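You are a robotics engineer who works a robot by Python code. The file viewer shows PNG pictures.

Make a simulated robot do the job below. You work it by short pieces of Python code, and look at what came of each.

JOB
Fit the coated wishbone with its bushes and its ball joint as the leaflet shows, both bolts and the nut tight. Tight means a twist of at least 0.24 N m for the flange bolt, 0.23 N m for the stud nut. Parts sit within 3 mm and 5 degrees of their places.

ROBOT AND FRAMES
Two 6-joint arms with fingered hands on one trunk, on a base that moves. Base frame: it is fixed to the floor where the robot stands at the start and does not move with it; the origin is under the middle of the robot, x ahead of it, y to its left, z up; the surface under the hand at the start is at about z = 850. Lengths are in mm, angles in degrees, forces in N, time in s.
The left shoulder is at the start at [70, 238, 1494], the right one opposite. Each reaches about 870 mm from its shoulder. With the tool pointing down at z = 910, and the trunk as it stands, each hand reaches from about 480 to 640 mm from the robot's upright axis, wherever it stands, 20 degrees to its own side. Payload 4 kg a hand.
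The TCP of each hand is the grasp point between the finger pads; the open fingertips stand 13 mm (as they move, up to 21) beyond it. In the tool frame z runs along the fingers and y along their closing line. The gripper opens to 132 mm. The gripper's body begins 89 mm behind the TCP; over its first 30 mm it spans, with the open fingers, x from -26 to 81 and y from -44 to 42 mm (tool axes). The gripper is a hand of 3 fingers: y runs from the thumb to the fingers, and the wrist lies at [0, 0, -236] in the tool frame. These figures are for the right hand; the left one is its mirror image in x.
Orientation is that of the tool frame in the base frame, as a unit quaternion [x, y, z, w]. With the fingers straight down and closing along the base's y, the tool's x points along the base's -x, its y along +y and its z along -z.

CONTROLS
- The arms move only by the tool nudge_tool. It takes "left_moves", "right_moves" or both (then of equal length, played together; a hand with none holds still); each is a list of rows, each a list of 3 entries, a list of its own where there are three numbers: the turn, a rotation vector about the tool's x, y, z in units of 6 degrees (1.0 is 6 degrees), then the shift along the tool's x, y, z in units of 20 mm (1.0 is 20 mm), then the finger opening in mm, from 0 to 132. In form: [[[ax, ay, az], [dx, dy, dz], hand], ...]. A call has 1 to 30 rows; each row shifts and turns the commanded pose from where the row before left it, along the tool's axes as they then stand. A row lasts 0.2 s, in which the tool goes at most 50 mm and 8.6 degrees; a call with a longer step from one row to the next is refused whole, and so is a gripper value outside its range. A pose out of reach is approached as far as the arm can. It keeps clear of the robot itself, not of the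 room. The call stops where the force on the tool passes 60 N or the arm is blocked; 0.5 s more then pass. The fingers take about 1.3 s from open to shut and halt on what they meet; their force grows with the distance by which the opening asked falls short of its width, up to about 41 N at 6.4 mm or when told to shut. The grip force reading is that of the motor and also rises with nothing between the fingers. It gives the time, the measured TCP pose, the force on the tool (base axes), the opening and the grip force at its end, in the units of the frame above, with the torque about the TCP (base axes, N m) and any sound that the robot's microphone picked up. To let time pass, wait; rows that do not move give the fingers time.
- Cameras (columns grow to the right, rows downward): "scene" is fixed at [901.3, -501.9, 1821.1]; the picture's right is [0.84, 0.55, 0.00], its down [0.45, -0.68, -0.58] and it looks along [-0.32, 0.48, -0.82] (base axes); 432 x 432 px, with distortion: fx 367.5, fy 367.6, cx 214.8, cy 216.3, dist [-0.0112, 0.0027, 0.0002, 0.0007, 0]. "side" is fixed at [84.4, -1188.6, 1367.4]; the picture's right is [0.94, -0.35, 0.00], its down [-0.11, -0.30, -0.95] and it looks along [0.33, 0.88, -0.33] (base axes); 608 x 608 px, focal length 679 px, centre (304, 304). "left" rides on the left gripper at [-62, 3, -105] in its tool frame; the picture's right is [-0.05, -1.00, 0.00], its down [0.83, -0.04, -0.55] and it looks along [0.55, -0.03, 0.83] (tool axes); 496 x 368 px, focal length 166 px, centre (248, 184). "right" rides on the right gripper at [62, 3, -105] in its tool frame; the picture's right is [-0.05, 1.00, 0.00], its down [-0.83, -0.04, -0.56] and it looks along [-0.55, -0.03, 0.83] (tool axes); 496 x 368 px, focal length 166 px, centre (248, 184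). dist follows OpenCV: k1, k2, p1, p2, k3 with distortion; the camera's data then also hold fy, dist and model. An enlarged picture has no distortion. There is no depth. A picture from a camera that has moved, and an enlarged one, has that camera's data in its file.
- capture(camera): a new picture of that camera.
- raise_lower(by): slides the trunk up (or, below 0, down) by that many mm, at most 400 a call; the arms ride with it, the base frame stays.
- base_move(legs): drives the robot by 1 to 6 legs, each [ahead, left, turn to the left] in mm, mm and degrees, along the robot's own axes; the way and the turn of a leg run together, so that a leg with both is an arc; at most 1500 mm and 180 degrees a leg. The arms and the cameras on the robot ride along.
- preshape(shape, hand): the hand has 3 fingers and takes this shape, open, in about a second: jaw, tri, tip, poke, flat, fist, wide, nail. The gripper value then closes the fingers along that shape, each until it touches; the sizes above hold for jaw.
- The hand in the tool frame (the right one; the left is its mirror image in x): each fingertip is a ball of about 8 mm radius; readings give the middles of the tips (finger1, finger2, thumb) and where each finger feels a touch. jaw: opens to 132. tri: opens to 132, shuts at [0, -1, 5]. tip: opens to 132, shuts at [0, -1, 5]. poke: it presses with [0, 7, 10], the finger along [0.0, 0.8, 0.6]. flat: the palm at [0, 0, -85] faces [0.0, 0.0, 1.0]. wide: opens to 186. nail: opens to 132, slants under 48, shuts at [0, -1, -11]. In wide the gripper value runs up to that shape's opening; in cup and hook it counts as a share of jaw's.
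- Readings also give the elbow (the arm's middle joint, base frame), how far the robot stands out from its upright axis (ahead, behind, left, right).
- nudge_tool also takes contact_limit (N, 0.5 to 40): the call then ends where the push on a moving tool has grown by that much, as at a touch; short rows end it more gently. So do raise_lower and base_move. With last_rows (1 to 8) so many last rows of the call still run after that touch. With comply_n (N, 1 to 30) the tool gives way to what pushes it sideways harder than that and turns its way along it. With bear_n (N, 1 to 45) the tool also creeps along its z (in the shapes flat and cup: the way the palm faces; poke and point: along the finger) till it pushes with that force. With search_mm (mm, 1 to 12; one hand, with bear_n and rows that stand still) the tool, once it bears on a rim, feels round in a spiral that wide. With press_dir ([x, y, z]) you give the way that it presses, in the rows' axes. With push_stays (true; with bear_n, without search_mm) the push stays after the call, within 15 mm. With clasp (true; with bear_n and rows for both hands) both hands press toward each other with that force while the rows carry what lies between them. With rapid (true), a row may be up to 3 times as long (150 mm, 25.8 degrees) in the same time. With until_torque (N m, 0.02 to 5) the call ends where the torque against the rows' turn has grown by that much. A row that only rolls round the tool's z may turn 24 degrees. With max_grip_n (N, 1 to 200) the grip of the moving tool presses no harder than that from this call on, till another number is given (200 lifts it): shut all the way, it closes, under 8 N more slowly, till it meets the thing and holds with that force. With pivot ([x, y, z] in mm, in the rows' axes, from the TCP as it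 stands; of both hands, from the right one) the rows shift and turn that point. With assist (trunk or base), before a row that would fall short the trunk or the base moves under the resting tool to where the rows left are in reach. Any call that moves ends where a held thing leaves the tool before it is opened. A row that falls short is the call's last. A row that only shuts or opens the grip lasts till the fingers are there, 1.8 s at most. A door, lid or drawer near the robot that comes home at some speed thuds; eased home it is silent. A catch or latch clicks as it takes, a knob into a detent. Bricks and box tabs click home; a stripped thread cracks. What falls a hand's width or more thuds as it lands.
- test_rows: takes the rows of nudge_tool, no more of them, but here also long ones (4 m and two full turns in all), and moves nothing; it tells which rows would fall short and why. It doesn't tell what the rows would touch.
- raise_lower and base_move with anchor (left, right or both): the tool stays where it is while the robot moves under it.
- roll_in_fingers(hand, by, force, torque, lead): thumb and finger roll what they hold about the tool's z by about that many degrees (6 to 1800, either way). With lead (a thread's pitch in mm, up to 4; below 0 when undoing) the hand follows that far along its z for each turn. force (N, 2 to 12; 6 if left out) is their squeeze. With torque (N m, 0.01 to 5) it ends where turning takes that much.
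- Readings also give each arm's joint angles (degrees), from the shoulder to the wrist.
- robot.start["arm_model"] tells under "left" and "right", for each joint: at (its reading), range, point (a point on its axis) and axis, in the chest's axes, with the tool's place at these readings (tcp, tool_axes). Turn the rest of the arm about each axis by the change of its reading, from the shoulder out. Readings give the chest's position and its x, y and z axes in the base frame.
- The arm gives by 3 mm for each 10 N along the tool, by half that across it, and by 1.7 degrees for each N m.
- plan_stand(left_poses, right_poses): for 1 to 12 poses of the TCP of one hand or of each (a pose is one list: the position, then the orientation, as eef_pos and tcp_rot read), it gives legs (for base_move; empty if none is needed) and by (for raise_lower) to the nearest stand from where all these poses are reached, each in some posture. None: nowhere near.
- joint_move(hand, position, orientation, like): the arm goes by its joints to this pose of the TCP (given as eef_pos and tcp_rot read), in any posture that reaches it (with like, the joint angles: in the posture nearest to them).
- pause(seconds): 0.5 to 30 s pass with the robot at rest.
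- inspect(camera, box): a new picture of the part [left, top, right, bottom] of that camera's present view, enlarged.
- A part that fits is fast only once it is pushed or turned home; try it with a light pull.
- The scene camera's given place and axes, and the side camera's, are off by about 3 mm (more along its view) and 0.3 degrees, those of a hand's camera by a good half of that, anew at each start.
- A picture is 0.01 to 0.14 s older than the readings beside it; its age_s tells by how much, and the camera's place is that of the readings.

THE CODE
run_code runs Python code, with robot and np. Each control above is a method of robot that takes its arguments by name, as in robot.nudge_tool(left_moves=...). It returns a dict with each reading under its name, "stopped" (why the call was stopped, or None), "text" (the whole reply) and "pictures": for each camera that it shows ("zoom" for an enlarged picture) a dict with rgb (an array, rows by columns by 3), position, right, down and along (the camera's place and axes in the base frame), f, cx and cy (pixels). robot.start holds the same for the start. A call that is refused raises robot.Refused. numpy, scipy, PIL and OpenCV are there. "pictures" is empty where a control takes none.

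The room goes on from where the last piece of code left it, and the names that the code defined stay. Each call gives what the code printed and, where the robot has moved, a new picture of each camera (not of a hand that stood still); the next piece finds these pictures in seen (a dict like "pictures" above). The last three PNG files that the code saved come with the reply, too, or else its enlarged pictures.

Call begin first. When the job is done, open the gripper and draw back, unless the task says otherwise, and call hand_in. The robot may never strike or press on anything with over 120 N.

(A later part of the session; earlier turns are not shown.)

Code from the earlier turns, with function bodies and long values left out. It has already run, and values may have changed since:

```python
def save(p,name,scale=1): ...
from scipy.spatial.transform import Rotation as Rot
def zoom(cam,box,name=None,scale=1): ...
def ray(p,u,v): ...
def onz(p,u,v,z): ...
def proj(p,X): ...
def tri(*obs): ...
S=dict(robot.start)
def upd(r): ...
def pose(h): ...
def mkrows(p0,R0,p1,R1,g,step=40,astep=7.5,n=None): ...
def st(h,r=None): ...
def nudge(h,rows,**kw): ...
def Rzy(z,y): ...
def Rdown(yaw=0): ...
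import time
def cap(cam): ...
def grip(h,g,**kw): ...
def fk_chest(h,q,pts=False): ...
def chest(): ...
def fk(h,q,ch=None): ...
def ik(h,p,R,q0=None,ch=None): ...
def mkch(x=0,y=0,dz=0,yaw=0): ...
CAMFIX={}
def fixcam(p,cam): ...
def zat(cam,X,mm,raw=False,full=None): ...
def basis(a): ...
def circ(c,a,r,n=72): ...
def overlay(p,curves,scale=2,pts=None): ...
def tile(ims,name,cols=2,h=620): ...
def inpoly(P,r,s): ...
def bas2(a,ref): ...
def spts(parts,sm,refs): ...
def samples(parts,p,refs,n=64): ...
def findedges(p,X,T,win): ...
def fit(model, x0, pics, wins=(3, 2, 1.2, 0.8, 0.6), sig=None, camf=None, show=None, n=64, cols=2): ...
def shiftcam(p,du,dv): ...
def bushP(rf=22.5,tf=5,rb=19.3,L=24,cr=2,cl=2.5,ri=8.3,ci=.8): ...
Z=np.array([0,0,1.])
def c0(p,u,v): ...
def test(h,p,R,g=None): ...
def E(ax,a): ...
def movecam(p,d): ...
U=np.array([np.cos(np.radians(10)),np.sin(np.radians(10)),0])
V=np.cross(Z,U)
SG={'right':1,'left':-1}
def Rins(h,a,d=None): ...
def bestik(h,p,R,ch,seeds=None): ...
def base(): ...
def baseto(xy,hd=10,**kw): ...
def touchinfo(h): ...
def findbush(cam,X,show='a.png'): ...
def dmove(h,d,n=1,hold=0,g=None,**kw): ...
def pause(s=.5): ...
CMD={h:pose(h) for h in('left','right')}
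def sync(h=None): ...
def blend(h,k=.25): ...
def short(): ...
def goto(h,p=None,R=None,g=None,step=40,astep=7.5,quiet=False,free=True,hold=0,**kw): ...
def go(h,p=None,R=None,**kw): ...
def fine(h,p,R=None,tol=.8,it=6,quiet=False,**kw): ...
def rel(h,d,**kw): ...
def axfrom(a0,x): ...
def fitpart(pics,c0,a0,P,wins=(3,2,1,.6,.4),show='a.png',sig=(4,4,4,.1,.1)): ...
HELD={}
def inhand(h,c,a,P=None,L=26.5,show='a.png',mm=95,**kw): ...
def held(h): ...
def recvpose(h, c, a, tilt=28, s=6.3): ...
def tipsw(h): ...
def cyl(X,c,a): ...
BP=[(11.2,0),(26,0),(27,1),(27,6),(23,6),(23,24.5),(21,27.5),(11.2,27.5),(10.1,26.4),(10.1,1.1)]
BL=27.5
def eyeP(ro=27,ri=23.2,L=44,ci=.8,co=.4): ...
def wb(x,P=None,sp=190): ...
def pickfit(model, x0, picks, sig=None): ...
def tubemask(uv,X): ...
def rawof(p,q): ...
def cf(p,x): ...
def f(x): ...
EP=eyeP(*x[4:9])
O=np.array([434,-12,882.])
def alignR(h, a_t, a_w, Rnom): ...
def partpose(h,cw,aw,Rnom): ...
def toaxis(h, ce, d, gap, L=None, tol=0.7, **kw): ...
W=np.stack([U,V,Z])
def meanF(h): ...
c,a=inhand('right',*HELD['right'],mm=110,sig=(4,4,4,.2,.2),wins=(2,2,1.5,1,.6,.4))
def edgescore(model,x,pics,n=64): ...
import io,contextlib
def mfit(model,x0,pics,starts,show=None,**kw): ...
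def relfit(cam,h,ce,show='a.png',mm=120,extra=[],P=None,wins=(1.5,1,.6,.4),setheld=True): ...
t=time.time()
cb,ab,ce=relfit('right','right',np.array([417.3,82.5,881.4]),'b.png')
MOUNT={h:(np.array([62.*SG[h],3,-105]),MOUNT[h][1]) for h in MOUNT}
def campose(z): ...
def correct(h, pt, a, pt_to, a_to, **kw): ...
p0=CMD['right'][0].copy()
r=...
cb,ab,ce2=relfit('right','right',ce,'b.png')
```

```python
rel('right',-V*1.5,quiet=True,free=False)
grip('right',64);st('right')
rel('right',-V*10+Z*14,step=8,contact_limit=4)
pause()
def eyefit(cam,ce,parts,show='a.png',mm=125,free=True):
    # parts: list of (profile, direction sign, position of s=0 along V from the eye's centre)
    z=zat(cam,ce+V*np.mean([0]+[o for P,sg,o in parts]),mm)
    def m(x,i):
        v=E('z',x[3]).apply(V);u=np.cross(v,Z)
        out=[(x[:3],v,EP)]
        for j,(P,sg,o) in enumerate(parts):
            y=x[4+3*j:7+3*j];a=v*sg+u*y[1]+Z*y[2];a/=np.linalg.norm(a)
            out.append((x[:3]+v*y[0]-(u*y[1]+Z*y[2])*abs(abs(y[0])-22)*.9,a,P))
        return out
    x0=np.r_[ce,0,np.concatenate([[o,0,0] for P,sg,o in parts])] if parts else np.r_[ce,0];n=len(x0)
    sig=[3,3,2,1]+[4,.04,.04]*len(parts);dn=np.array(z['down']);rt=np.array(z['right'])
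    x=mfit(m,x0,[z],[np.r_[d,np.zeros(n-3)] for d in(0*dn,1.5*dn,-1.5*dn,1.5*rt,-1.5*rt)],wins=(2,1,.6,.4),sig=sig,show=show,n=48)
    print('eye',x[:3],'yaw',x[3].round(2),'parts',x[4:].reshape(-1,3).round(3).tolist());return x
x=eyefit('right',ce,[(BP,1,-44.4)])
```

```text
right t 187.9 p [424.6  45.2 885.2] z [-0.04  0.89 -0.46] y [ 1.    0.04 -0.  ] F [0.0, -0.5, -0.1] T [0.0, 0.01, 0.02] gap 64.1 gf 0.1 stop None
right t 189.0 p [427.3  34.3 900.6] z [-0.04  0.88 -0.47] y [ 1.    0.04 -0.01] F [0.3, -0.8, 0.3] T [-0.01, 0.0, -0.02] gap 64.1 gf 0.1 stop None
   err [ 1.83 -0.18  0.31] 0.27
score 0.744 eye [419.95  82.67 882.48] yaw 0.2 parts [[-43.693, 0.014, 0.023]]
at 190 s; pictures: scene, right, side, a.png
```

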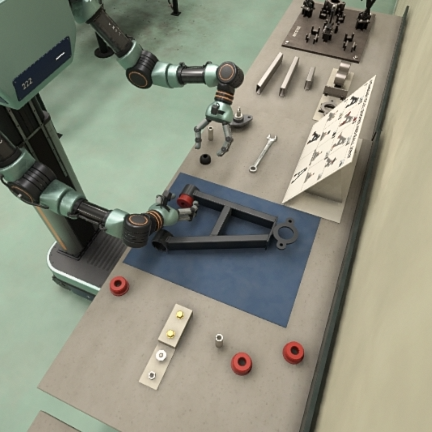

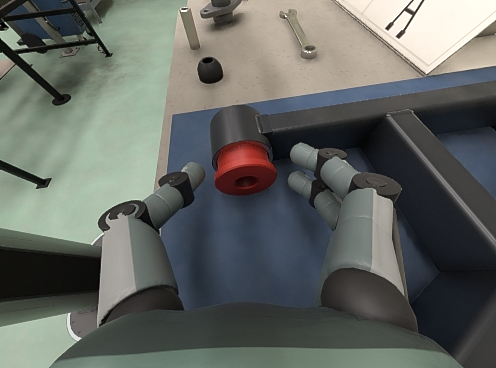

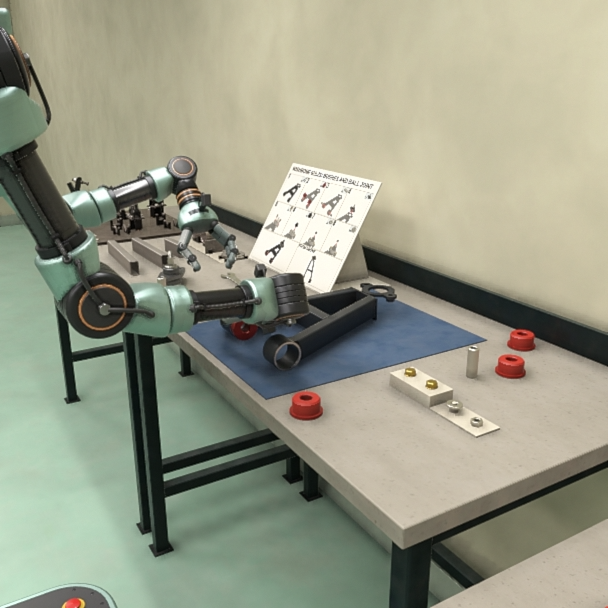

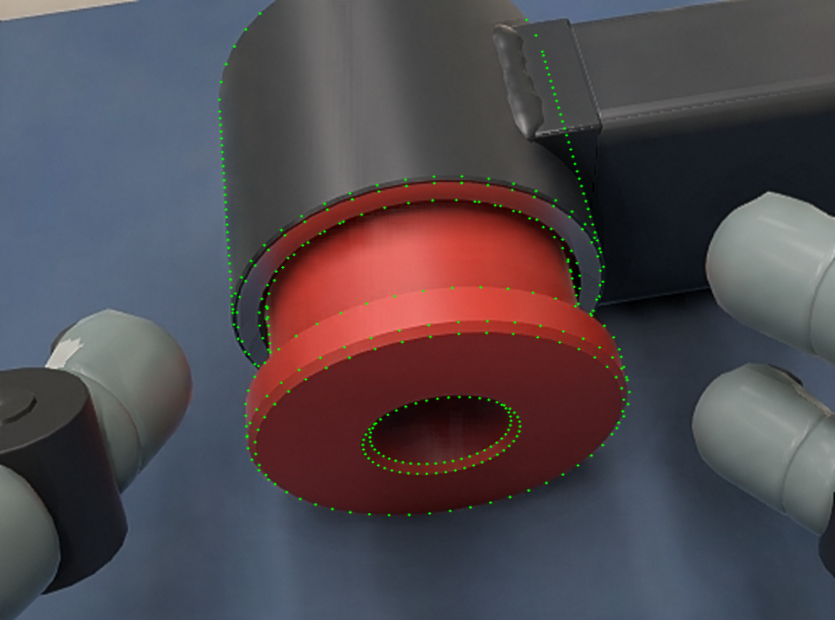

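```python
def blend(h,k=.12):
    p,R=CMD[h];pm,Rm=pose(h);e=pm-p;er=(Rm*R.inv()).as_rotvec()
    if np.linalg.norm(e)>4.5 or np.degrees(np.linalg.norm(er))>1.2: CMD[h]=(pm,Rm)
    else: CMD[h]=(p+k*e,Rot.from_rotvec(er*k)*R)
ceL=np.array([418.3,82.7,882.3])
def Rpush(h,a=45):
    d=V*SG[h];return Rzy(d*np.cos(np.radians(a))-Z*np.sin(np.radians(a)),-d*np.sin(np.radians(a))-Z*np.cos(np.radians(a)))
def pushpose(h,pt,a=45):
    R=Rpush(h,a);t=np.array(S[h+'_fingertips'])[:2].mean(0)*[0,1,1];return pt-R.apply(t),R
rel('right',-V*15+Z*50,quiet=True)
pt=ceL-V*(43.7+8+8)
p,R=pushpose('right',pt)
go('right',p+Z*50,R);print(S['right_joint angles'])
go('right',p,R,step=15,contact_limit=4);print(test('right',p+V*30,R))
print((tipsw('right')-ceL)@W.T)
```

```text
right t 193.4 p [424.3  50.3 963.7] z [-0.13  0.69 -0.71] y [ 0.12 -0.7  -0.7 ] F [-0.4, 0.4, -0.3] T [-0.03, 0.01, -0.02] gap 64.1 gf 0.1 stop None
   err [-0.06  1.99 -0.24] 0.41
[20.1, -9.0, 0.0, 85.0, 37.1, -100.2, 101.4]
right t 195.8 p [424.2  49.4 912.9] z [-0.13  0.7  -0.71] y [ 0.12 -0.69 -0.71] F [-0.4, 0.1, -0.5] T [0.01, 0.01, 0.0] gap 64.1 gf 0.1 stop None
   err [-0.16  1.09 -1.04] 0.22
(False, "right hand would fall short: row 1 (row 1: the arm would meet the robot's body; short by 14.0 mm and 0.0 degrees; the last pose is in reach with the trunk moved by 100.0 mm; with assist the robot looks for a place from which the rows are in reach)")
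[[ 11.6  -58.41  -0.94]
 [-12.1  -58.67  -1.24]
 [ -0.17  -1.49  57.82]]
at 196 s; pictures: scene, right, side
```

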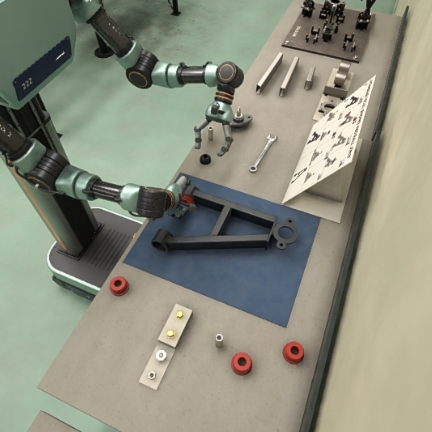

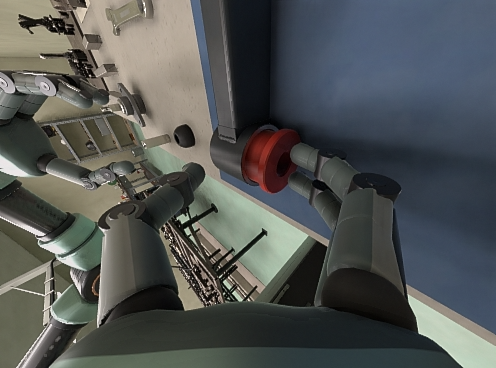

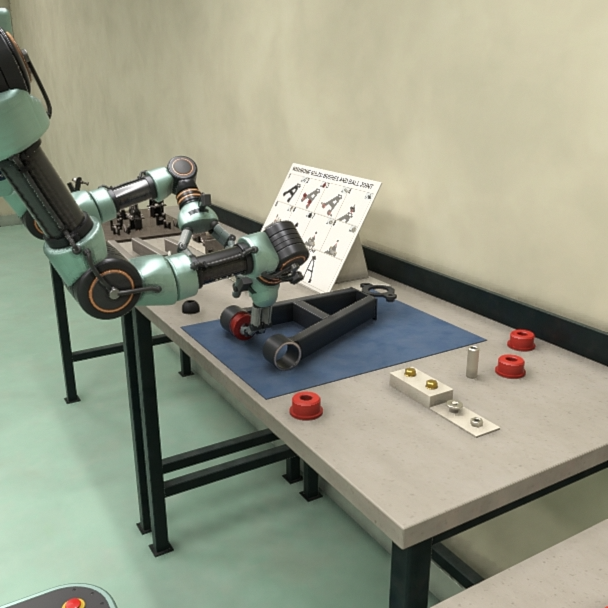

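```python
def shift(ahead,left,anchor='both'):
    r=upd(robot.base_move(legs=[[float(ahead),float(left),0]],anchor=anchor));print('base',S['robot x, y, heading'],r['stopped']);pause();sync()
shift(0,40)
go('right',p+Z*.5,R,quiet=True,contact_limit=4)
p0=CMD['right'][0].copy()
for s in(6,9,12,15,18,21):
    r=go('right',p0+V*s,quiet=True,free=False,contact_limit=6)
    F=meanF('right');print(s,((tipsw('right')-ceL)@W.T)[:2].mean(0),F,r['stopped'])
    if r['stopped'] or F[1]<-5: break
touchinfo('right')
x=eyefit('right',ceL,[(BP,1,((tipsw('right')-ceL)@V)[:2].mean()+7)])
```

```text
base [-102.8, 12.0, 10.2] None
6 [ -0.09 -54.42  -0.13] [-0.35  0.08  0.05] None
9 [ -0.9  -50.37   1.62] [-0.15 -0.12 -0.1 ] None
12 [  0.04 -47.53   1.38] [-0.11 -0.37 -0.08] None
15 [  0.12 -44.8    1.38] [ 0.11 -0.18  0.17] None
18 [ -0.6  -41.74   0.47] [-0.21 -0.26 -0.08] None
21 [  0.13 -38.57   0.42] [-0.16  0.01 -0.21] None
['right_fingertips: [[11.6, 39.7, 4.8], [-12.1, 40.1, 4.9], [-0.2, -42.1, 3.7]]'] []
score 0.558 eye [417.74  81.35 881.15] yaw 0.63 parts [[-29.962, 0.004, 0.005]]
at 206 s; pictures: scene, right, side, a.png
```

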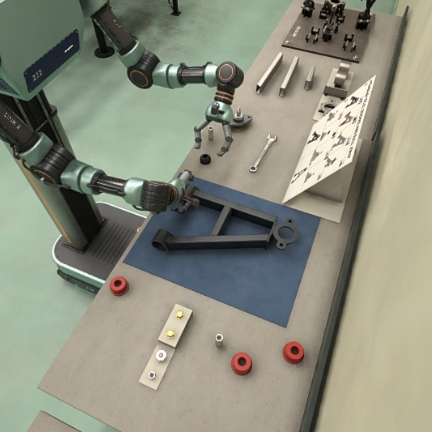

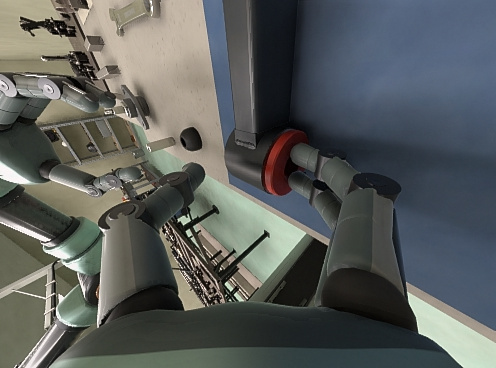

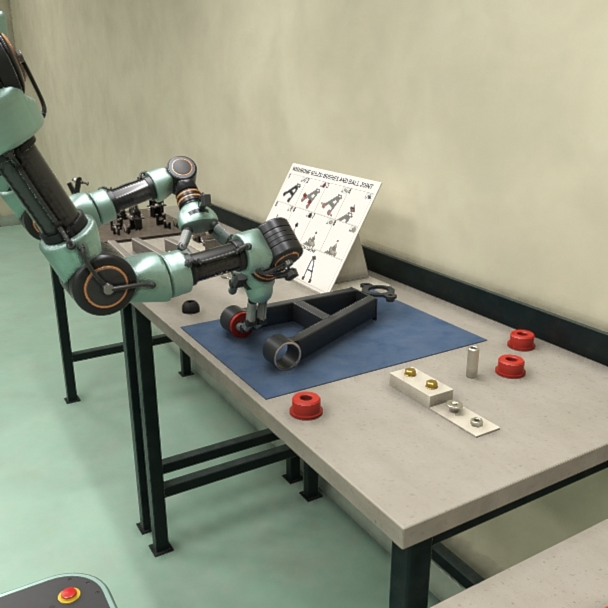

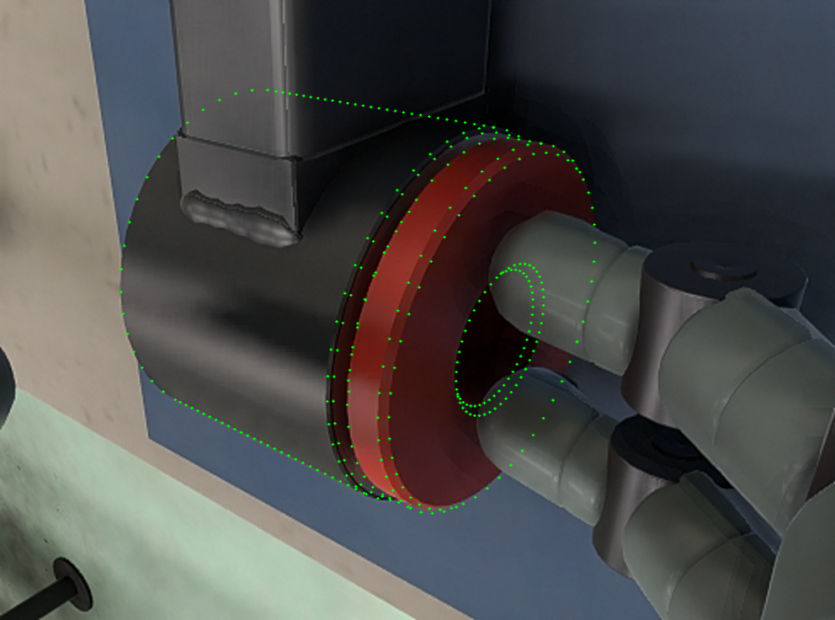

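```python
for s in(22.5,24,25.5,27,28.5):
    r=go('right',p0+V*s,quiet=True,free=False,contact_limit=8)
    F=meanF('right');print(s,((tipsw('right')-ceL)@W.T)[:2].mean(0),F,r['stopped'],[l for l in r['text'].split('\n') if 'sound' in l or 'click' in l])
    if r['stopped'] or F[1]<-5: break
touchinfo('right')
x=eyefit('right',ceL,[(BP,1,-28.1)])
```

```text
22.5 [  0.56 -35.75   1.47] [-0.06 -0.38 -0.07] None []
24 [ -1.17 -36.16   1.58] [-0.5  -0.63  0.13] None []
25.5 [  0.34 -35.79   0.08] [-0.53 -2.75  0.7 ] None []
27 [  0.52 -36.06   0.5 ] [-0.16 -4.76 -0.1 ] None []
28.5 [  0.29 -35.82   0.29] [ 0.6  -7.67  0.62] None []
['right_fingertips: [[11.9, 41.2, 5.2], [-11.9, 41.1, 6.4], [-0.2, -42.1, 3.7]]', 'right_touch: [[11.0, 36.6, 9.7], [-13.7, 36.6, 10.0], -]'] []
score 0.566 eye [417.93  81.81 881.26] yaw 0.57 parts [[-28.505, 0.005, -0.001]]
at 211 s; pictures: scene, right, side, a.png
```

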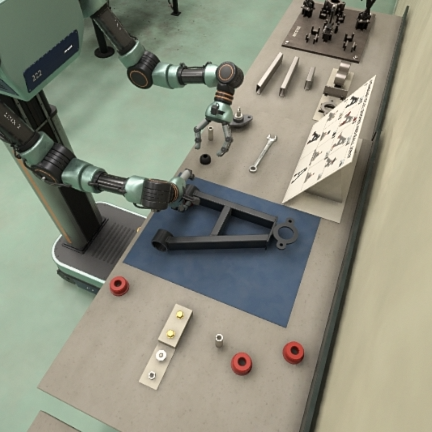

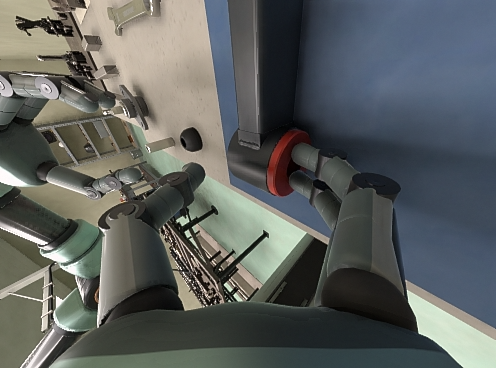

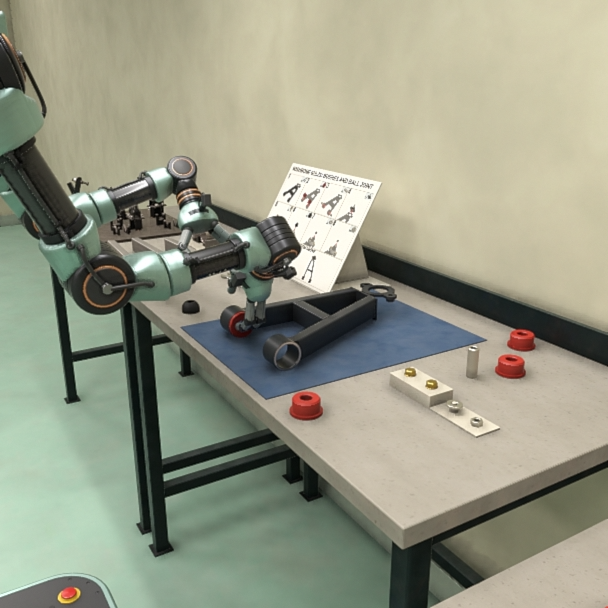

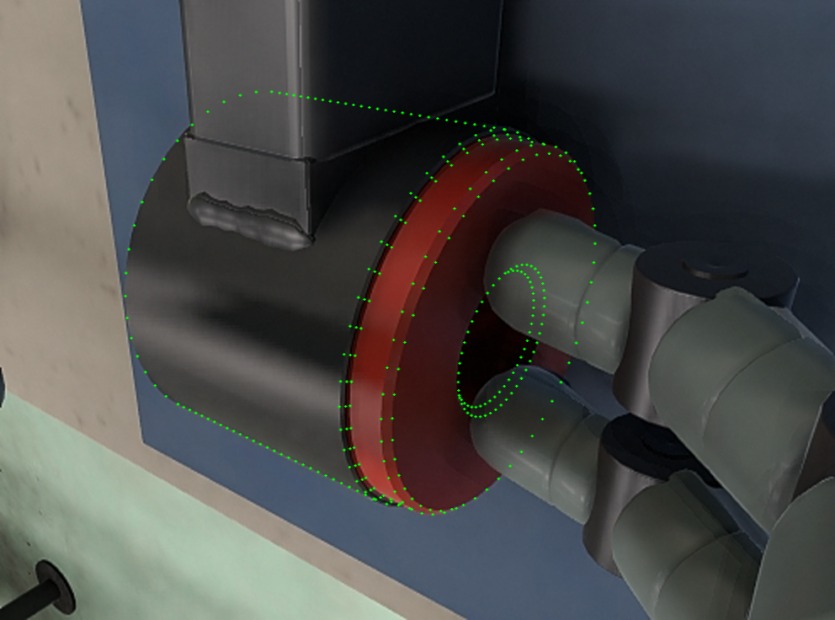

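```python
def WP(u,v,z): return O+u*U+v*V+z*Z
def wc(X): return (np.array(X)-O)@W.T
rel('right',-V*14,quiet=True,free=False);rel('right',-V*15+Z*50,quiet=True)
go('right',WP(0,-100,95),Rins('right',50)*E('z',20),quiet=True)
go('right',WP(-20,-200,85),Rins('right',60)*E('z',-60),quiet=True)
A=np.array([430.8,-283.9,850])
go('right',A+Z*75,Rdown(10),g=70);print(S['right_joint angles'])
pause()
def findbush(cam,X,show='a.png'):
    p=zat(cam,np.array(X)+Z*13,90);dn=np.array(p['down']);rt=np.array(p['right'])
    X=mfit(lambda x,i:[(x[:3],Z,BP)],X,[p],[0*dn,3*dn,-3*dn,3*rt,-3*rt],wins=(3,2,1,.6,.4),sig=[5,5,1],show=show,n=48);print(X);return X
A=findbush('right',A)
```

```text
right t 220.2 p [ 431.7 -283.4  925.2] z [-0. -0. -1.] y [-0.17  0.98 -0.  ] F [-0.3, -1.0, -0.7] T [0.0, -0.03, -0.04] gap 70.4 gf 0.0 stop None
   err [0.9 0.5 0.2] 0.16
[11.7, 27.0, 0.0, 96.8, 27.7, -107.7, -86.6]
score 0.599 [ 429.81 -283.82  851.28]
at 221 s; pictures: scene, right, side, a.png
```

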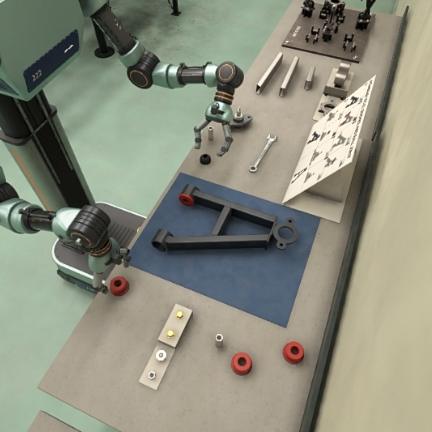

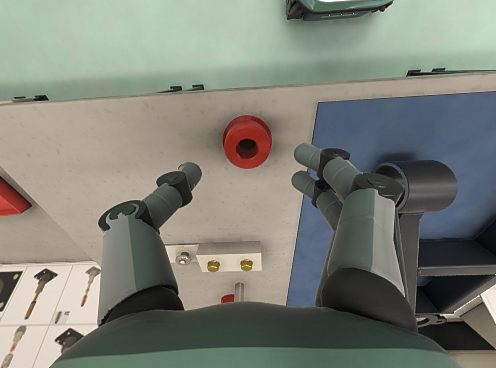

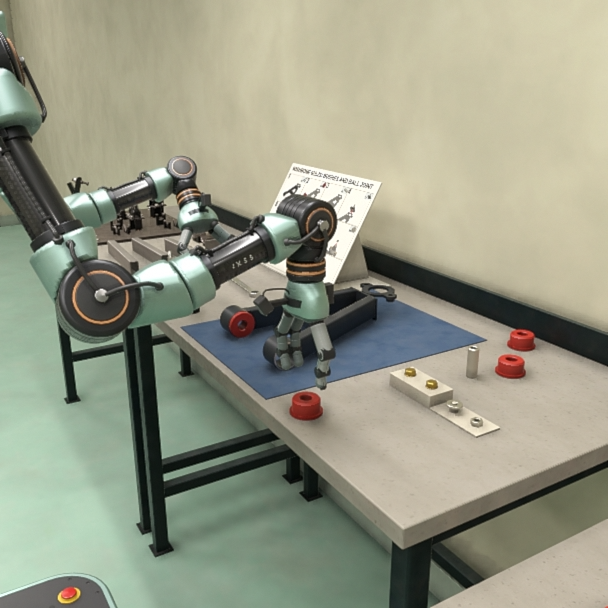

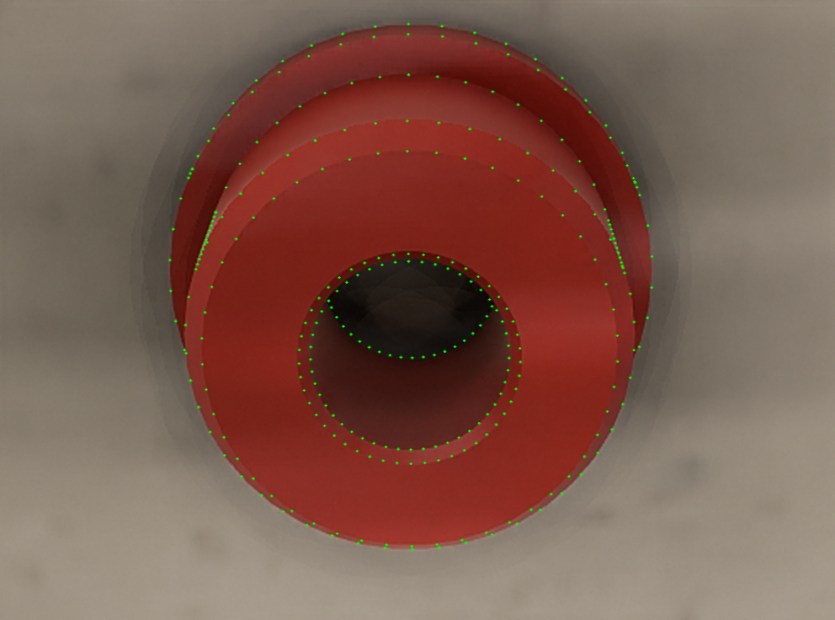

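```python
def inhand(h,c,a,P=None,show='a.png',mm=100,wins=(2.5,1.5,1,.6,.4),sig=(4,4,4,.15,.15)):
    P=P or BP;L=max(s for r,s in P)
    p,R=pose(h);z=zat(h,p+R.apply(np.array(c)+np.array(a)*L/2),mm);p,R=campose(z)
    cw=p+R.apply(c);aw=R.apply(a);dn=np.array(z['down']);rt=np.array(z['right'])
    x=mfit(lambda x,i:[(x[:3],axfrom(aw,x[3:]),P)],np.r_[cw,0,0],[z],[np.r_[d,0,0] for d in(0*dn,2*dn,-2*dn,2*rt,-2*rt)],wins=wins,sig=sig,show=show,n=48)
    c=R.inv().apply(x[:3]-p);a=R.inv().apply(axfrom(aw,x[3:]));HELD[h]=(c,a)
    print('in hand',c,a.round(3),'tips(s,r)',cyl(np.array(S[h+'_fingertips']),c,a).ravel().round(1),'gap',S[h+'_finger_gap']);return c,a
def held(h):
    p,R=CMD[h];c,a=HELD[h];return p+R.apply(c),R.apply(a)
def pickbush(h,X,R):
    go(h,X*[1,1,0]+Z*874-R.apply([0,1.0,0]),R,step=15,contact_limit=6,quiet=True)
    if S['stopped']: raise Exception(S['stopped'])
    grip(h,0,max_grip_n=12);touchinfo(h)
    rel(h,[0,0,50],step=15,quiet=True);pause()
    inhand(h,[0,1,23],[0,0,-1])
RG={'left':Rins('left',10)*E('z',90),'right':Rins('right',10)*E('z',-90)}
pickbush('right',np.array([430.2,-283.8,850]),Rdown(10))
go('right',WP(30,-200,100),Rins('right',45)*E('z',-90))
def basew(u,v):
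    b=O+u*U+v*V;baseto(b);pause();sync()
go('left',WP(10,300,110),Rins('left',40),g=80)
basew(-520,-110)
print(wc(pose('left')[0]),wc(pose('right')[0]))
```

```text
['right_fingertips: [[12.0, 26.9, 4.9], [-12.3, 27.8, 5.2], [0.3, -27.9, 4.5]]', 'right_touch: [[10.2, 22.2, 5.0], [-10.3, 21.8, 5.6], [-0.1, -22.2, 4.5]]'] []
score 0.652 in hand [-0.25  1.57 23.6 ] [ 0.01  0.01 -1.  ] tips(s,r) [19.1 27.9 18.5 28.8 18.8 29.7] gap 38.7
right t 228.6 p [ 497.  -204.5  982.8] z [-0.12  0.7  -0.7 ] y [-0.12  0.69  0.71] F [-0.4, -0.3, -1.2] T [-0.04, 0.0, 0.03] gap 38.7 gf 12.1 stop None
   err [-1.27 -0.75  0.8 ] 0.26
left t 229.4 p [390.4 287.1 990.7] z [ 0.14 -0.75 -0.65] y [0.98 0.18 0.  ] F [0.0, -0.7, 0.0] T [0.02, 0.01, 0.0] gap 78.8 gf 0.0 stop None
   err [-1.35  1.92 -1.3 ] 0.29
base [-55.4, -213.1, 9.8] None [-49.9, -215.7, 1364.6]
[ 13.88  68.33 108.7 ] [  30.22 -432.11  100.2 ]
at 232 s; pictures: scene, right, left, side, a.png
```

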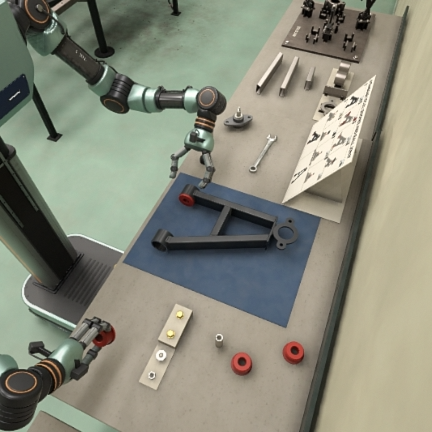

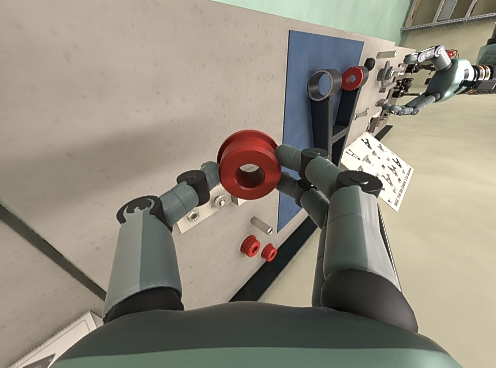

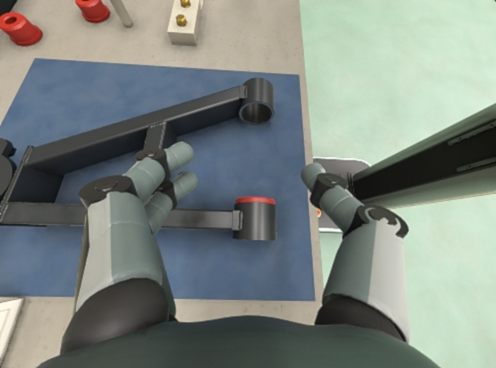

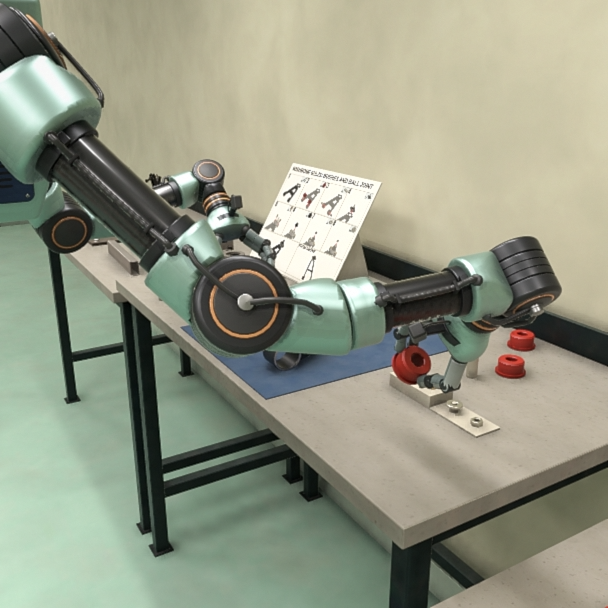

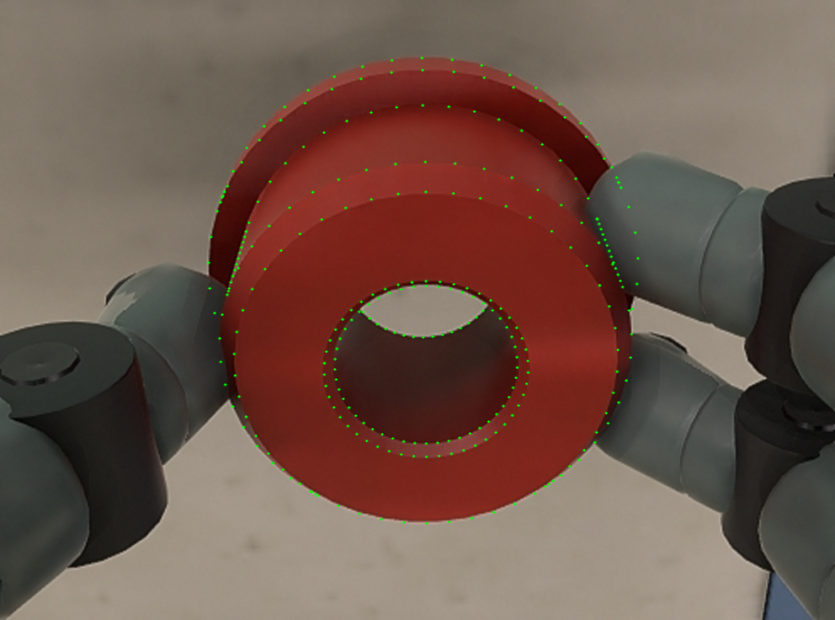

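```python
OTH={'left':'right','right':'left'}
GRIPT={h:(np.array([-6.6*SG[h],0,-3.9]),np.array([.48*SG[h],-.12,.869])) for h in SG}
def recv_approach(rc,Hp):
    gv=OTH[rc];d=V*SG[rc]
    go(gv,Hp+d*25,RG[gv],quiet=True)
    c,a=held(gv)
    ct,at=GRIPT[rc];at=at/np.linalg.norm(at);R=alignR(rc,at,a,Rins(rc,18));p=c-R.apply(ct)
    go(rc,p-a*50,R,g=78,quiet=True);pause()
    def look(c,a,show):
        z=zat(rc,c+a*8,105);pc,Rc=campose(z);dn=np.array(z['down']);rt=np.array(z['right'])
        x=mfit(lambda x,i:[(x[:3],axfrom(a,x[3:]),BP)],np.r_[c,0,0],[z],[np.r_[k,0,0] for k in(0*dn,2*dn,-2*dn,2*rt,-2*rt)],wins=(3,2,1,.6,.4),sig=(4,4,4,.05,.05),show=show,n=48)
        return Rc.inv().apply(x[:3]-pc),Rc.inv().apply(axfrom(a,x[3:]))
    def aim(ch,ah,**kw):
        p0,R0=CMD[rc];c=p0+R0.apply(ch);a=R0.apply(ah);R=alignR(rc,at,a,R0);go(rc,c-R.apply(ct),R,quiet=True,free=False,**kw);return c,a
    c,a=aim(*look(c,a,None),step=15,contact_limit=4)
    if S['stopped']: raise Exception(S['stopped'])
    grip(rc,62);pause()
    ch,ah=look(c,a,None);print(ch,ah)
    c,a=aim(ch,ah);pause()
    ch,ah=look(c,a,'a.png');print(ch,ah,cyl(np.array(S[rc+'_fingertips']),ch,ah).ravel())
    HELD[rc]=(ch,ah)
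go('left',WP(35,40,110),Rins('left',20),quiet=True)
recv_approach('left',WP(35,-90,105))
```

```text
score 0.653 score 0.69 [ 6.45  0.34 -2.66] [-0.48 -0.12  0.87]
score 0.704 [ 6.88 -0.18 -4.04] [-0.48 -0.12  0.87] [11.61 42.44  0.31 39.95 14.58 38.1 ]
at 243 s; pictures: scene, right, left, side, a.png
```

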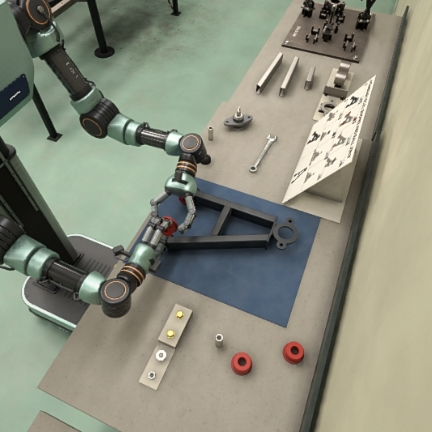

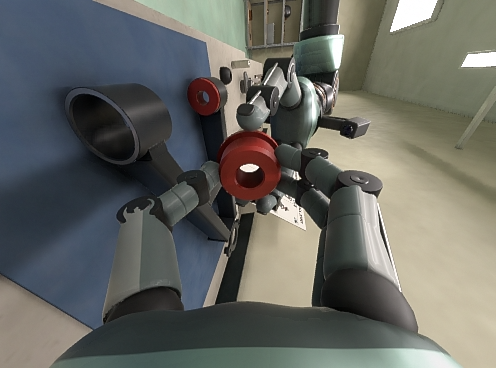

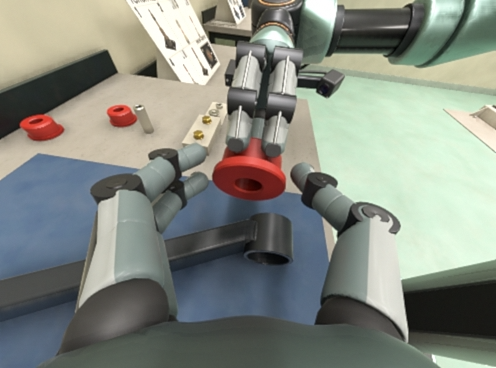

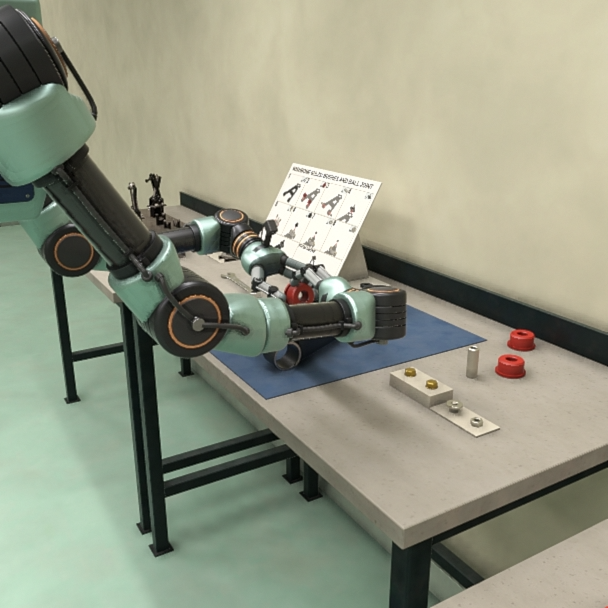

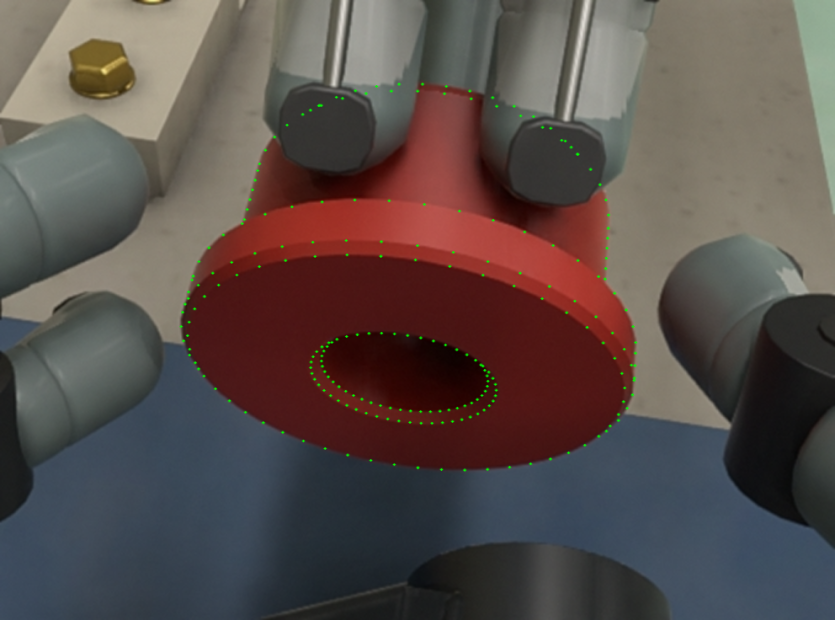

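```python
def recv_take(rc):
    gv=OTH[rc];d=V*SG[rc]
    grip(rc,0,max_grip_n=10);touchinfo(rc);st(rc)
    t=[l for l in S['text'].split('\n') if l.startswith(rc+'_touch')]
    if not t or '-]' in t[0] or '-,' in t[0]: raise Exception('not all tips touch')
    a=held(rc)[1]
    grip(gv,62);rel(gv,a*60,step=15,quiet=True);pause()
    inhand(rc,*HELD[rc],mm=110);touchinfo(rc)
recv_take('left')
go('right',WP(30,-330,105),Rins('right',45)*E('z',-45),quiet=True)
ceR=ceL-190*V
c,a=HELD['left']
p,R=partpose('left',ceR+V*(22.1+4+BL),-V,Rins('left',28))
go('left',p+Z*55,R,quiet=True);print(S['left_joint angles'],test('left',p-V*12,R))
go('left',p+Z*3,R,step=10,contact_limit=3);pause()
cb,ab,ce=relfit('left','left',ceR,'b.png')
```

```text
['left_fingertips: [[-11.7, 25.7, 6.3], [11.8, 32.0, 5.2], [-0.2, -32.7, 5.0]]', 'left_touch: [[-8.8, 19.2, 5.6], [9.5, 25.6, 2.6], [1.9, -26.0, 3.5]]'] []
left t 244.2 p [ 484.1 -101.3  989.7] z [ 0.27 -0.91 -0.31] y [ 0.96  0.29 -0.02] F [-0.1, -0.2, -0.7] T [-0.01, -0.01, 0.0] gap 42.2 gf 6.1 stop None
score 0.704 in hand [ 7.21  0.21 -4.58] [-0.48 -0.12  0.87] tips(s,r) [14.8 28.3  1.9 32.3 15.1 29.5] gap 41.4
['left_fingertips: [[-12.1, 23.7, 5.1], [12.6, 30.7, 4.9], [-0.3, -30.8, 4.3]]', 'left_touch: [[-10.1, 18.8, 5.4], [9.6, 24.9, 3.7], [0.4, -23.9, 5.0]]'] []
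[13.0, 5.7, 0.0, 81.4, 66.4, -86.2, 7.0] (True, 'every row is in reach')
left t 253.3 p [444.3 -57.  889.3] z [ 0.26 -0.84 -0.48] y [ 0.95  0.3  -0.  ] F [-0.6, -0.9, -0.3] T [-0.01, 0.03, 0.01] gap 41.4 gf 10.7 stop None
   err [ 0.33  1.85 -0.11] 0.31
score 0.637 score 0.637 
 left nose-eye centre (u,v,z) [ 0.77 27.93  3.34] axis [ 0. -1.  0.] eye [ 450.38 -105.61  881.99] yaw -0.11 part shift [-0.55  0.51  0.01]
 held (array([ 6.73, -0.73, -3.75]), array([-0.48, -0.13,  0.87])) tips  [13.6  29.06  0.76 33.11 14.14 28.61]
at 254 s; pictures: scene, right, left, side, a.png, b.png
```

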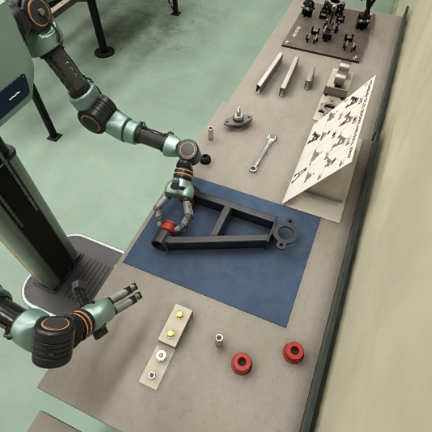

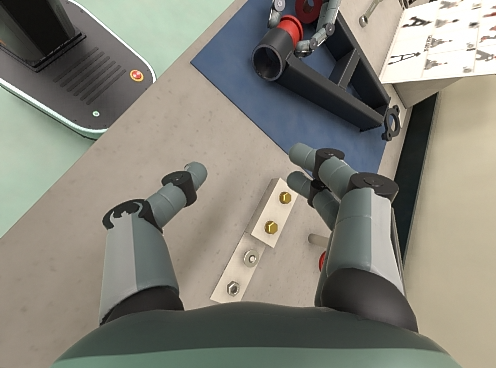

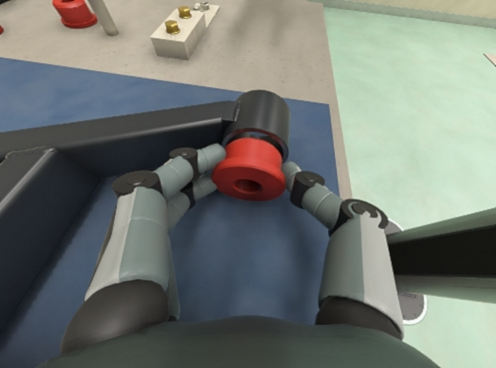

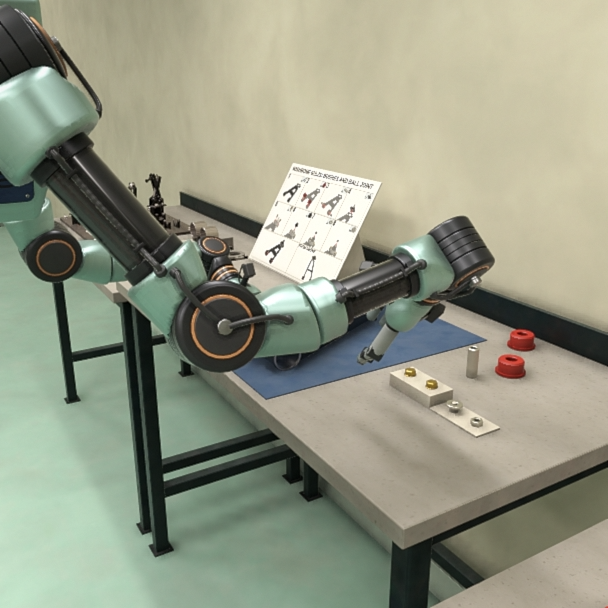

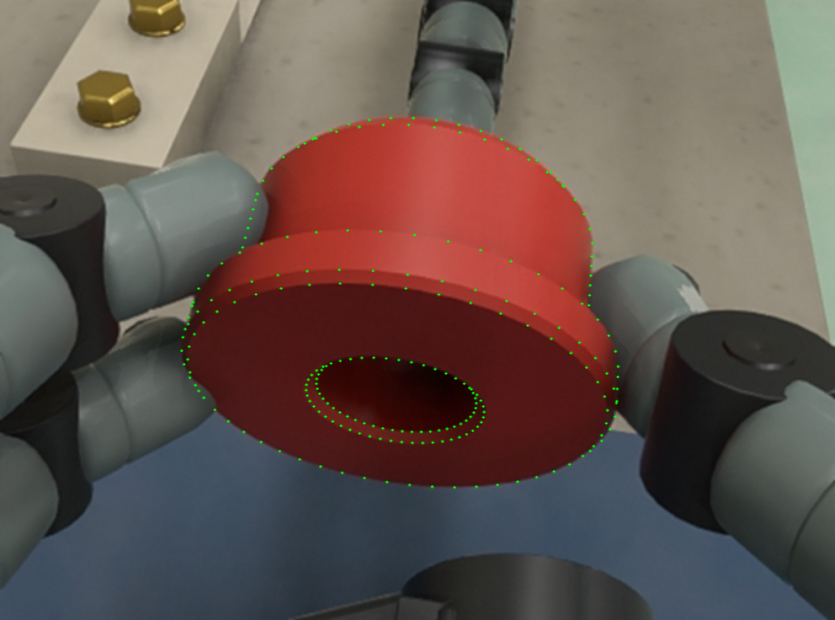

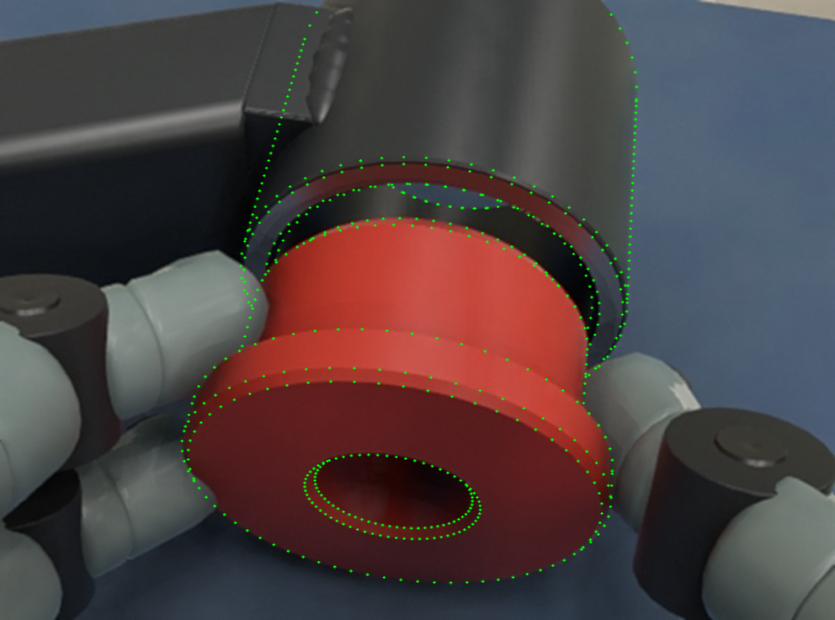

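```python
def start_in(h,cb,ab,ce,extra=[]):
    d=V*SG[h]
    correct(h,cb+ab*BL,ab,ce-d*(22.1+1)+Z*.2,d)
    p0=CMD[h][0].copy()
    for s in(3,5,6.5,8,9):
        r=go(h,p0+d*s,quiet=True,free=False,contact_limit=5)
        F=meanF(h);print(s,F,r['stopped'],S[h+'_finger_gap'])
        if r['stopped'] or F[1]*SG[h]<-2: break
    return relfit(h,h,ce,'b.png',extra=extra)
cb,ab,ce=start_in('left',cb,ab,ce)
```

```text
3 [ 0.29  0.01 -0.55] None 41.5
5 [-0.76  1.89 -0.3 ] None 41.5
6.5 [ 0.31  3.65 -0.01] None 41.5
score 0.315 score 0.321 
 left nose-eye centre (u,v,z) [ 0.33 13.78 -0.13] axis [ 0.01 -1.   -0.02] eye [ 451.08 -104.48  882.18] yaw 0.02 part shift [1.23 0.05 0.33]
 held (array([ 5.87, -0.48, -1.21]), array([-0.46, -0.11,  0.88])) tips  [11.12 28.7  -0.36 31.83 11.1  29.4 ]
at 258 s; pictures: scene, left, side, b.png
```

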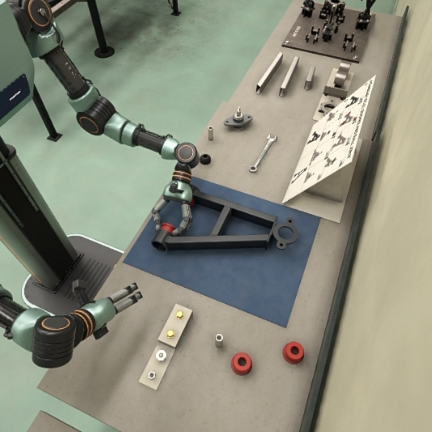

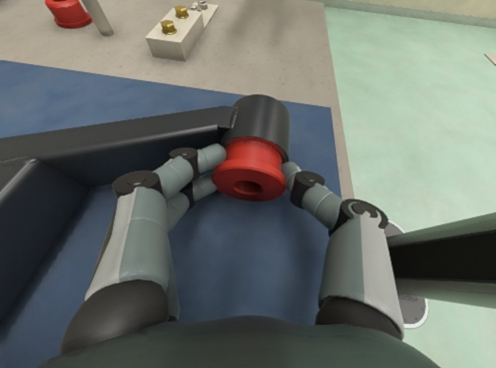

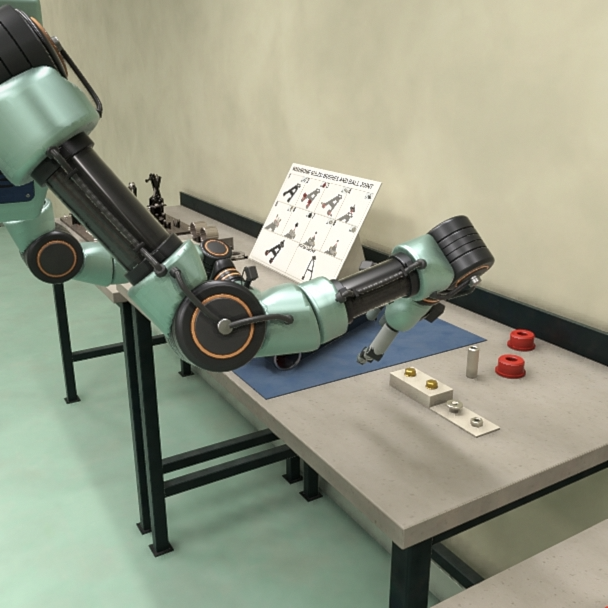

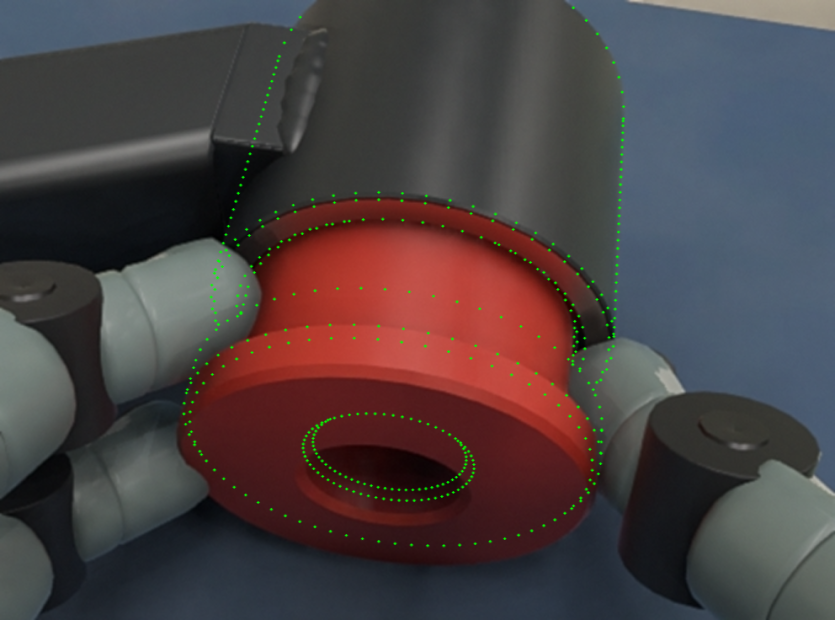

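```python
x=eyefit('left',ce,[(BP,-1,44.5)],show='a.png')
assert x[4]<46.2
def release_push(h,ce,extra=[],tilt=42):
    d=V*SG[h]
    rel(h,-d*1.5,quiet=True,free=False);grip(h,64)
    rel(h,-d*10+Z*14,step=8,contact_limit=4,quiet=True);pause()
    x=eyefit(h,ce,[(BP,SG[h],-SG[h]*44.3)]+extra,show='a.png')
    assert abs(x[4])<46.5 and abs(x[5])<.08 and abs(x[6])<.08
    rel(h,-d*15+Z*50,quiet=True)
    p,R=pushpose(h,ce-d*(abs(x[4])+8+7),tilt)
    go(h,p+Z*50,R,quiet=True);print(S[h+'_joint angles'],test(h,p+d*30,R))
    go(h,p,R,step=15,contact_limit=4,quiet=True)
    if S['stopped']: raise Exception(S['stopped'])
    push_home(h,ce,extra)
def push_home(h,ce,extra=[]):
    d=V*SG[h]
    p0=CMD[h][0].copy();s0=-((tipsw(h)-ce)@d)[:2].mean()-36
    r=go(h,p0+d*(s0-3),step=3,quiet=True,free=False,contact_limit=5);print(meanF(h),r['stopped'])
    if not r['stopped']:
      for s in np.arange(s0-1,s0+9,1.5):
        r=go(h,p0+d*s,quiet=True,free=False,contact_limit=8)
        F=meanF(h);print(round(s,1),((tipsw(h)-ce)@W.T)[:2].mean(0),F,r['stopped'])
        if r['stopped'] or F[1]*SG[h]<-5: break
    rel(h,-d*12,quiet=True,free=False);pause()
    return eyefit(h,ce,[(BP,SG[h],-SG[h]*28.3)]+extra,show='b.png')
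ceR=np.array([451,-105,882.1])
release_push('left',ceR)
```

```text
score 0.564 eye [ 451.2  -104.49  882.33] yaw -0.26 parts [[45.233, 0.016, 0.016]]
score 0.62 eye [ 451.48 -105.5   881.53] yaw -0.31 parts [[46.221, 0.053, 0.016]]
[18.6, 0.2, 0.0, 87.0, 49.0, -99.8, 101.7] (True, 'every row is in reach')
[0.17 0.24 0.09] None
26.7 [ 1.33 36.76 -0.69] [0.11 0.03 0.42] None
28.2 [ 0.19 34.93 -1.09] [-0.2   0.48  0.1 ] None
29.7 [ 0.29 35.3  -0.37] [ 0.06  1.83 -0.38] None
31.2 [ 0.47 35.27 -0.47] [0.25 4.14 0.42] None
32.7 [-0.1  34.62 -0.11] [-0.18  5.49  0.02] None
score 0.557 eye [ 451.23 -104.68  881.09] yaw -0.82 parts [[28.048, 0.018, 0.01]]
at 278 s; pictures: scene, left, side, a.png, b.png
```

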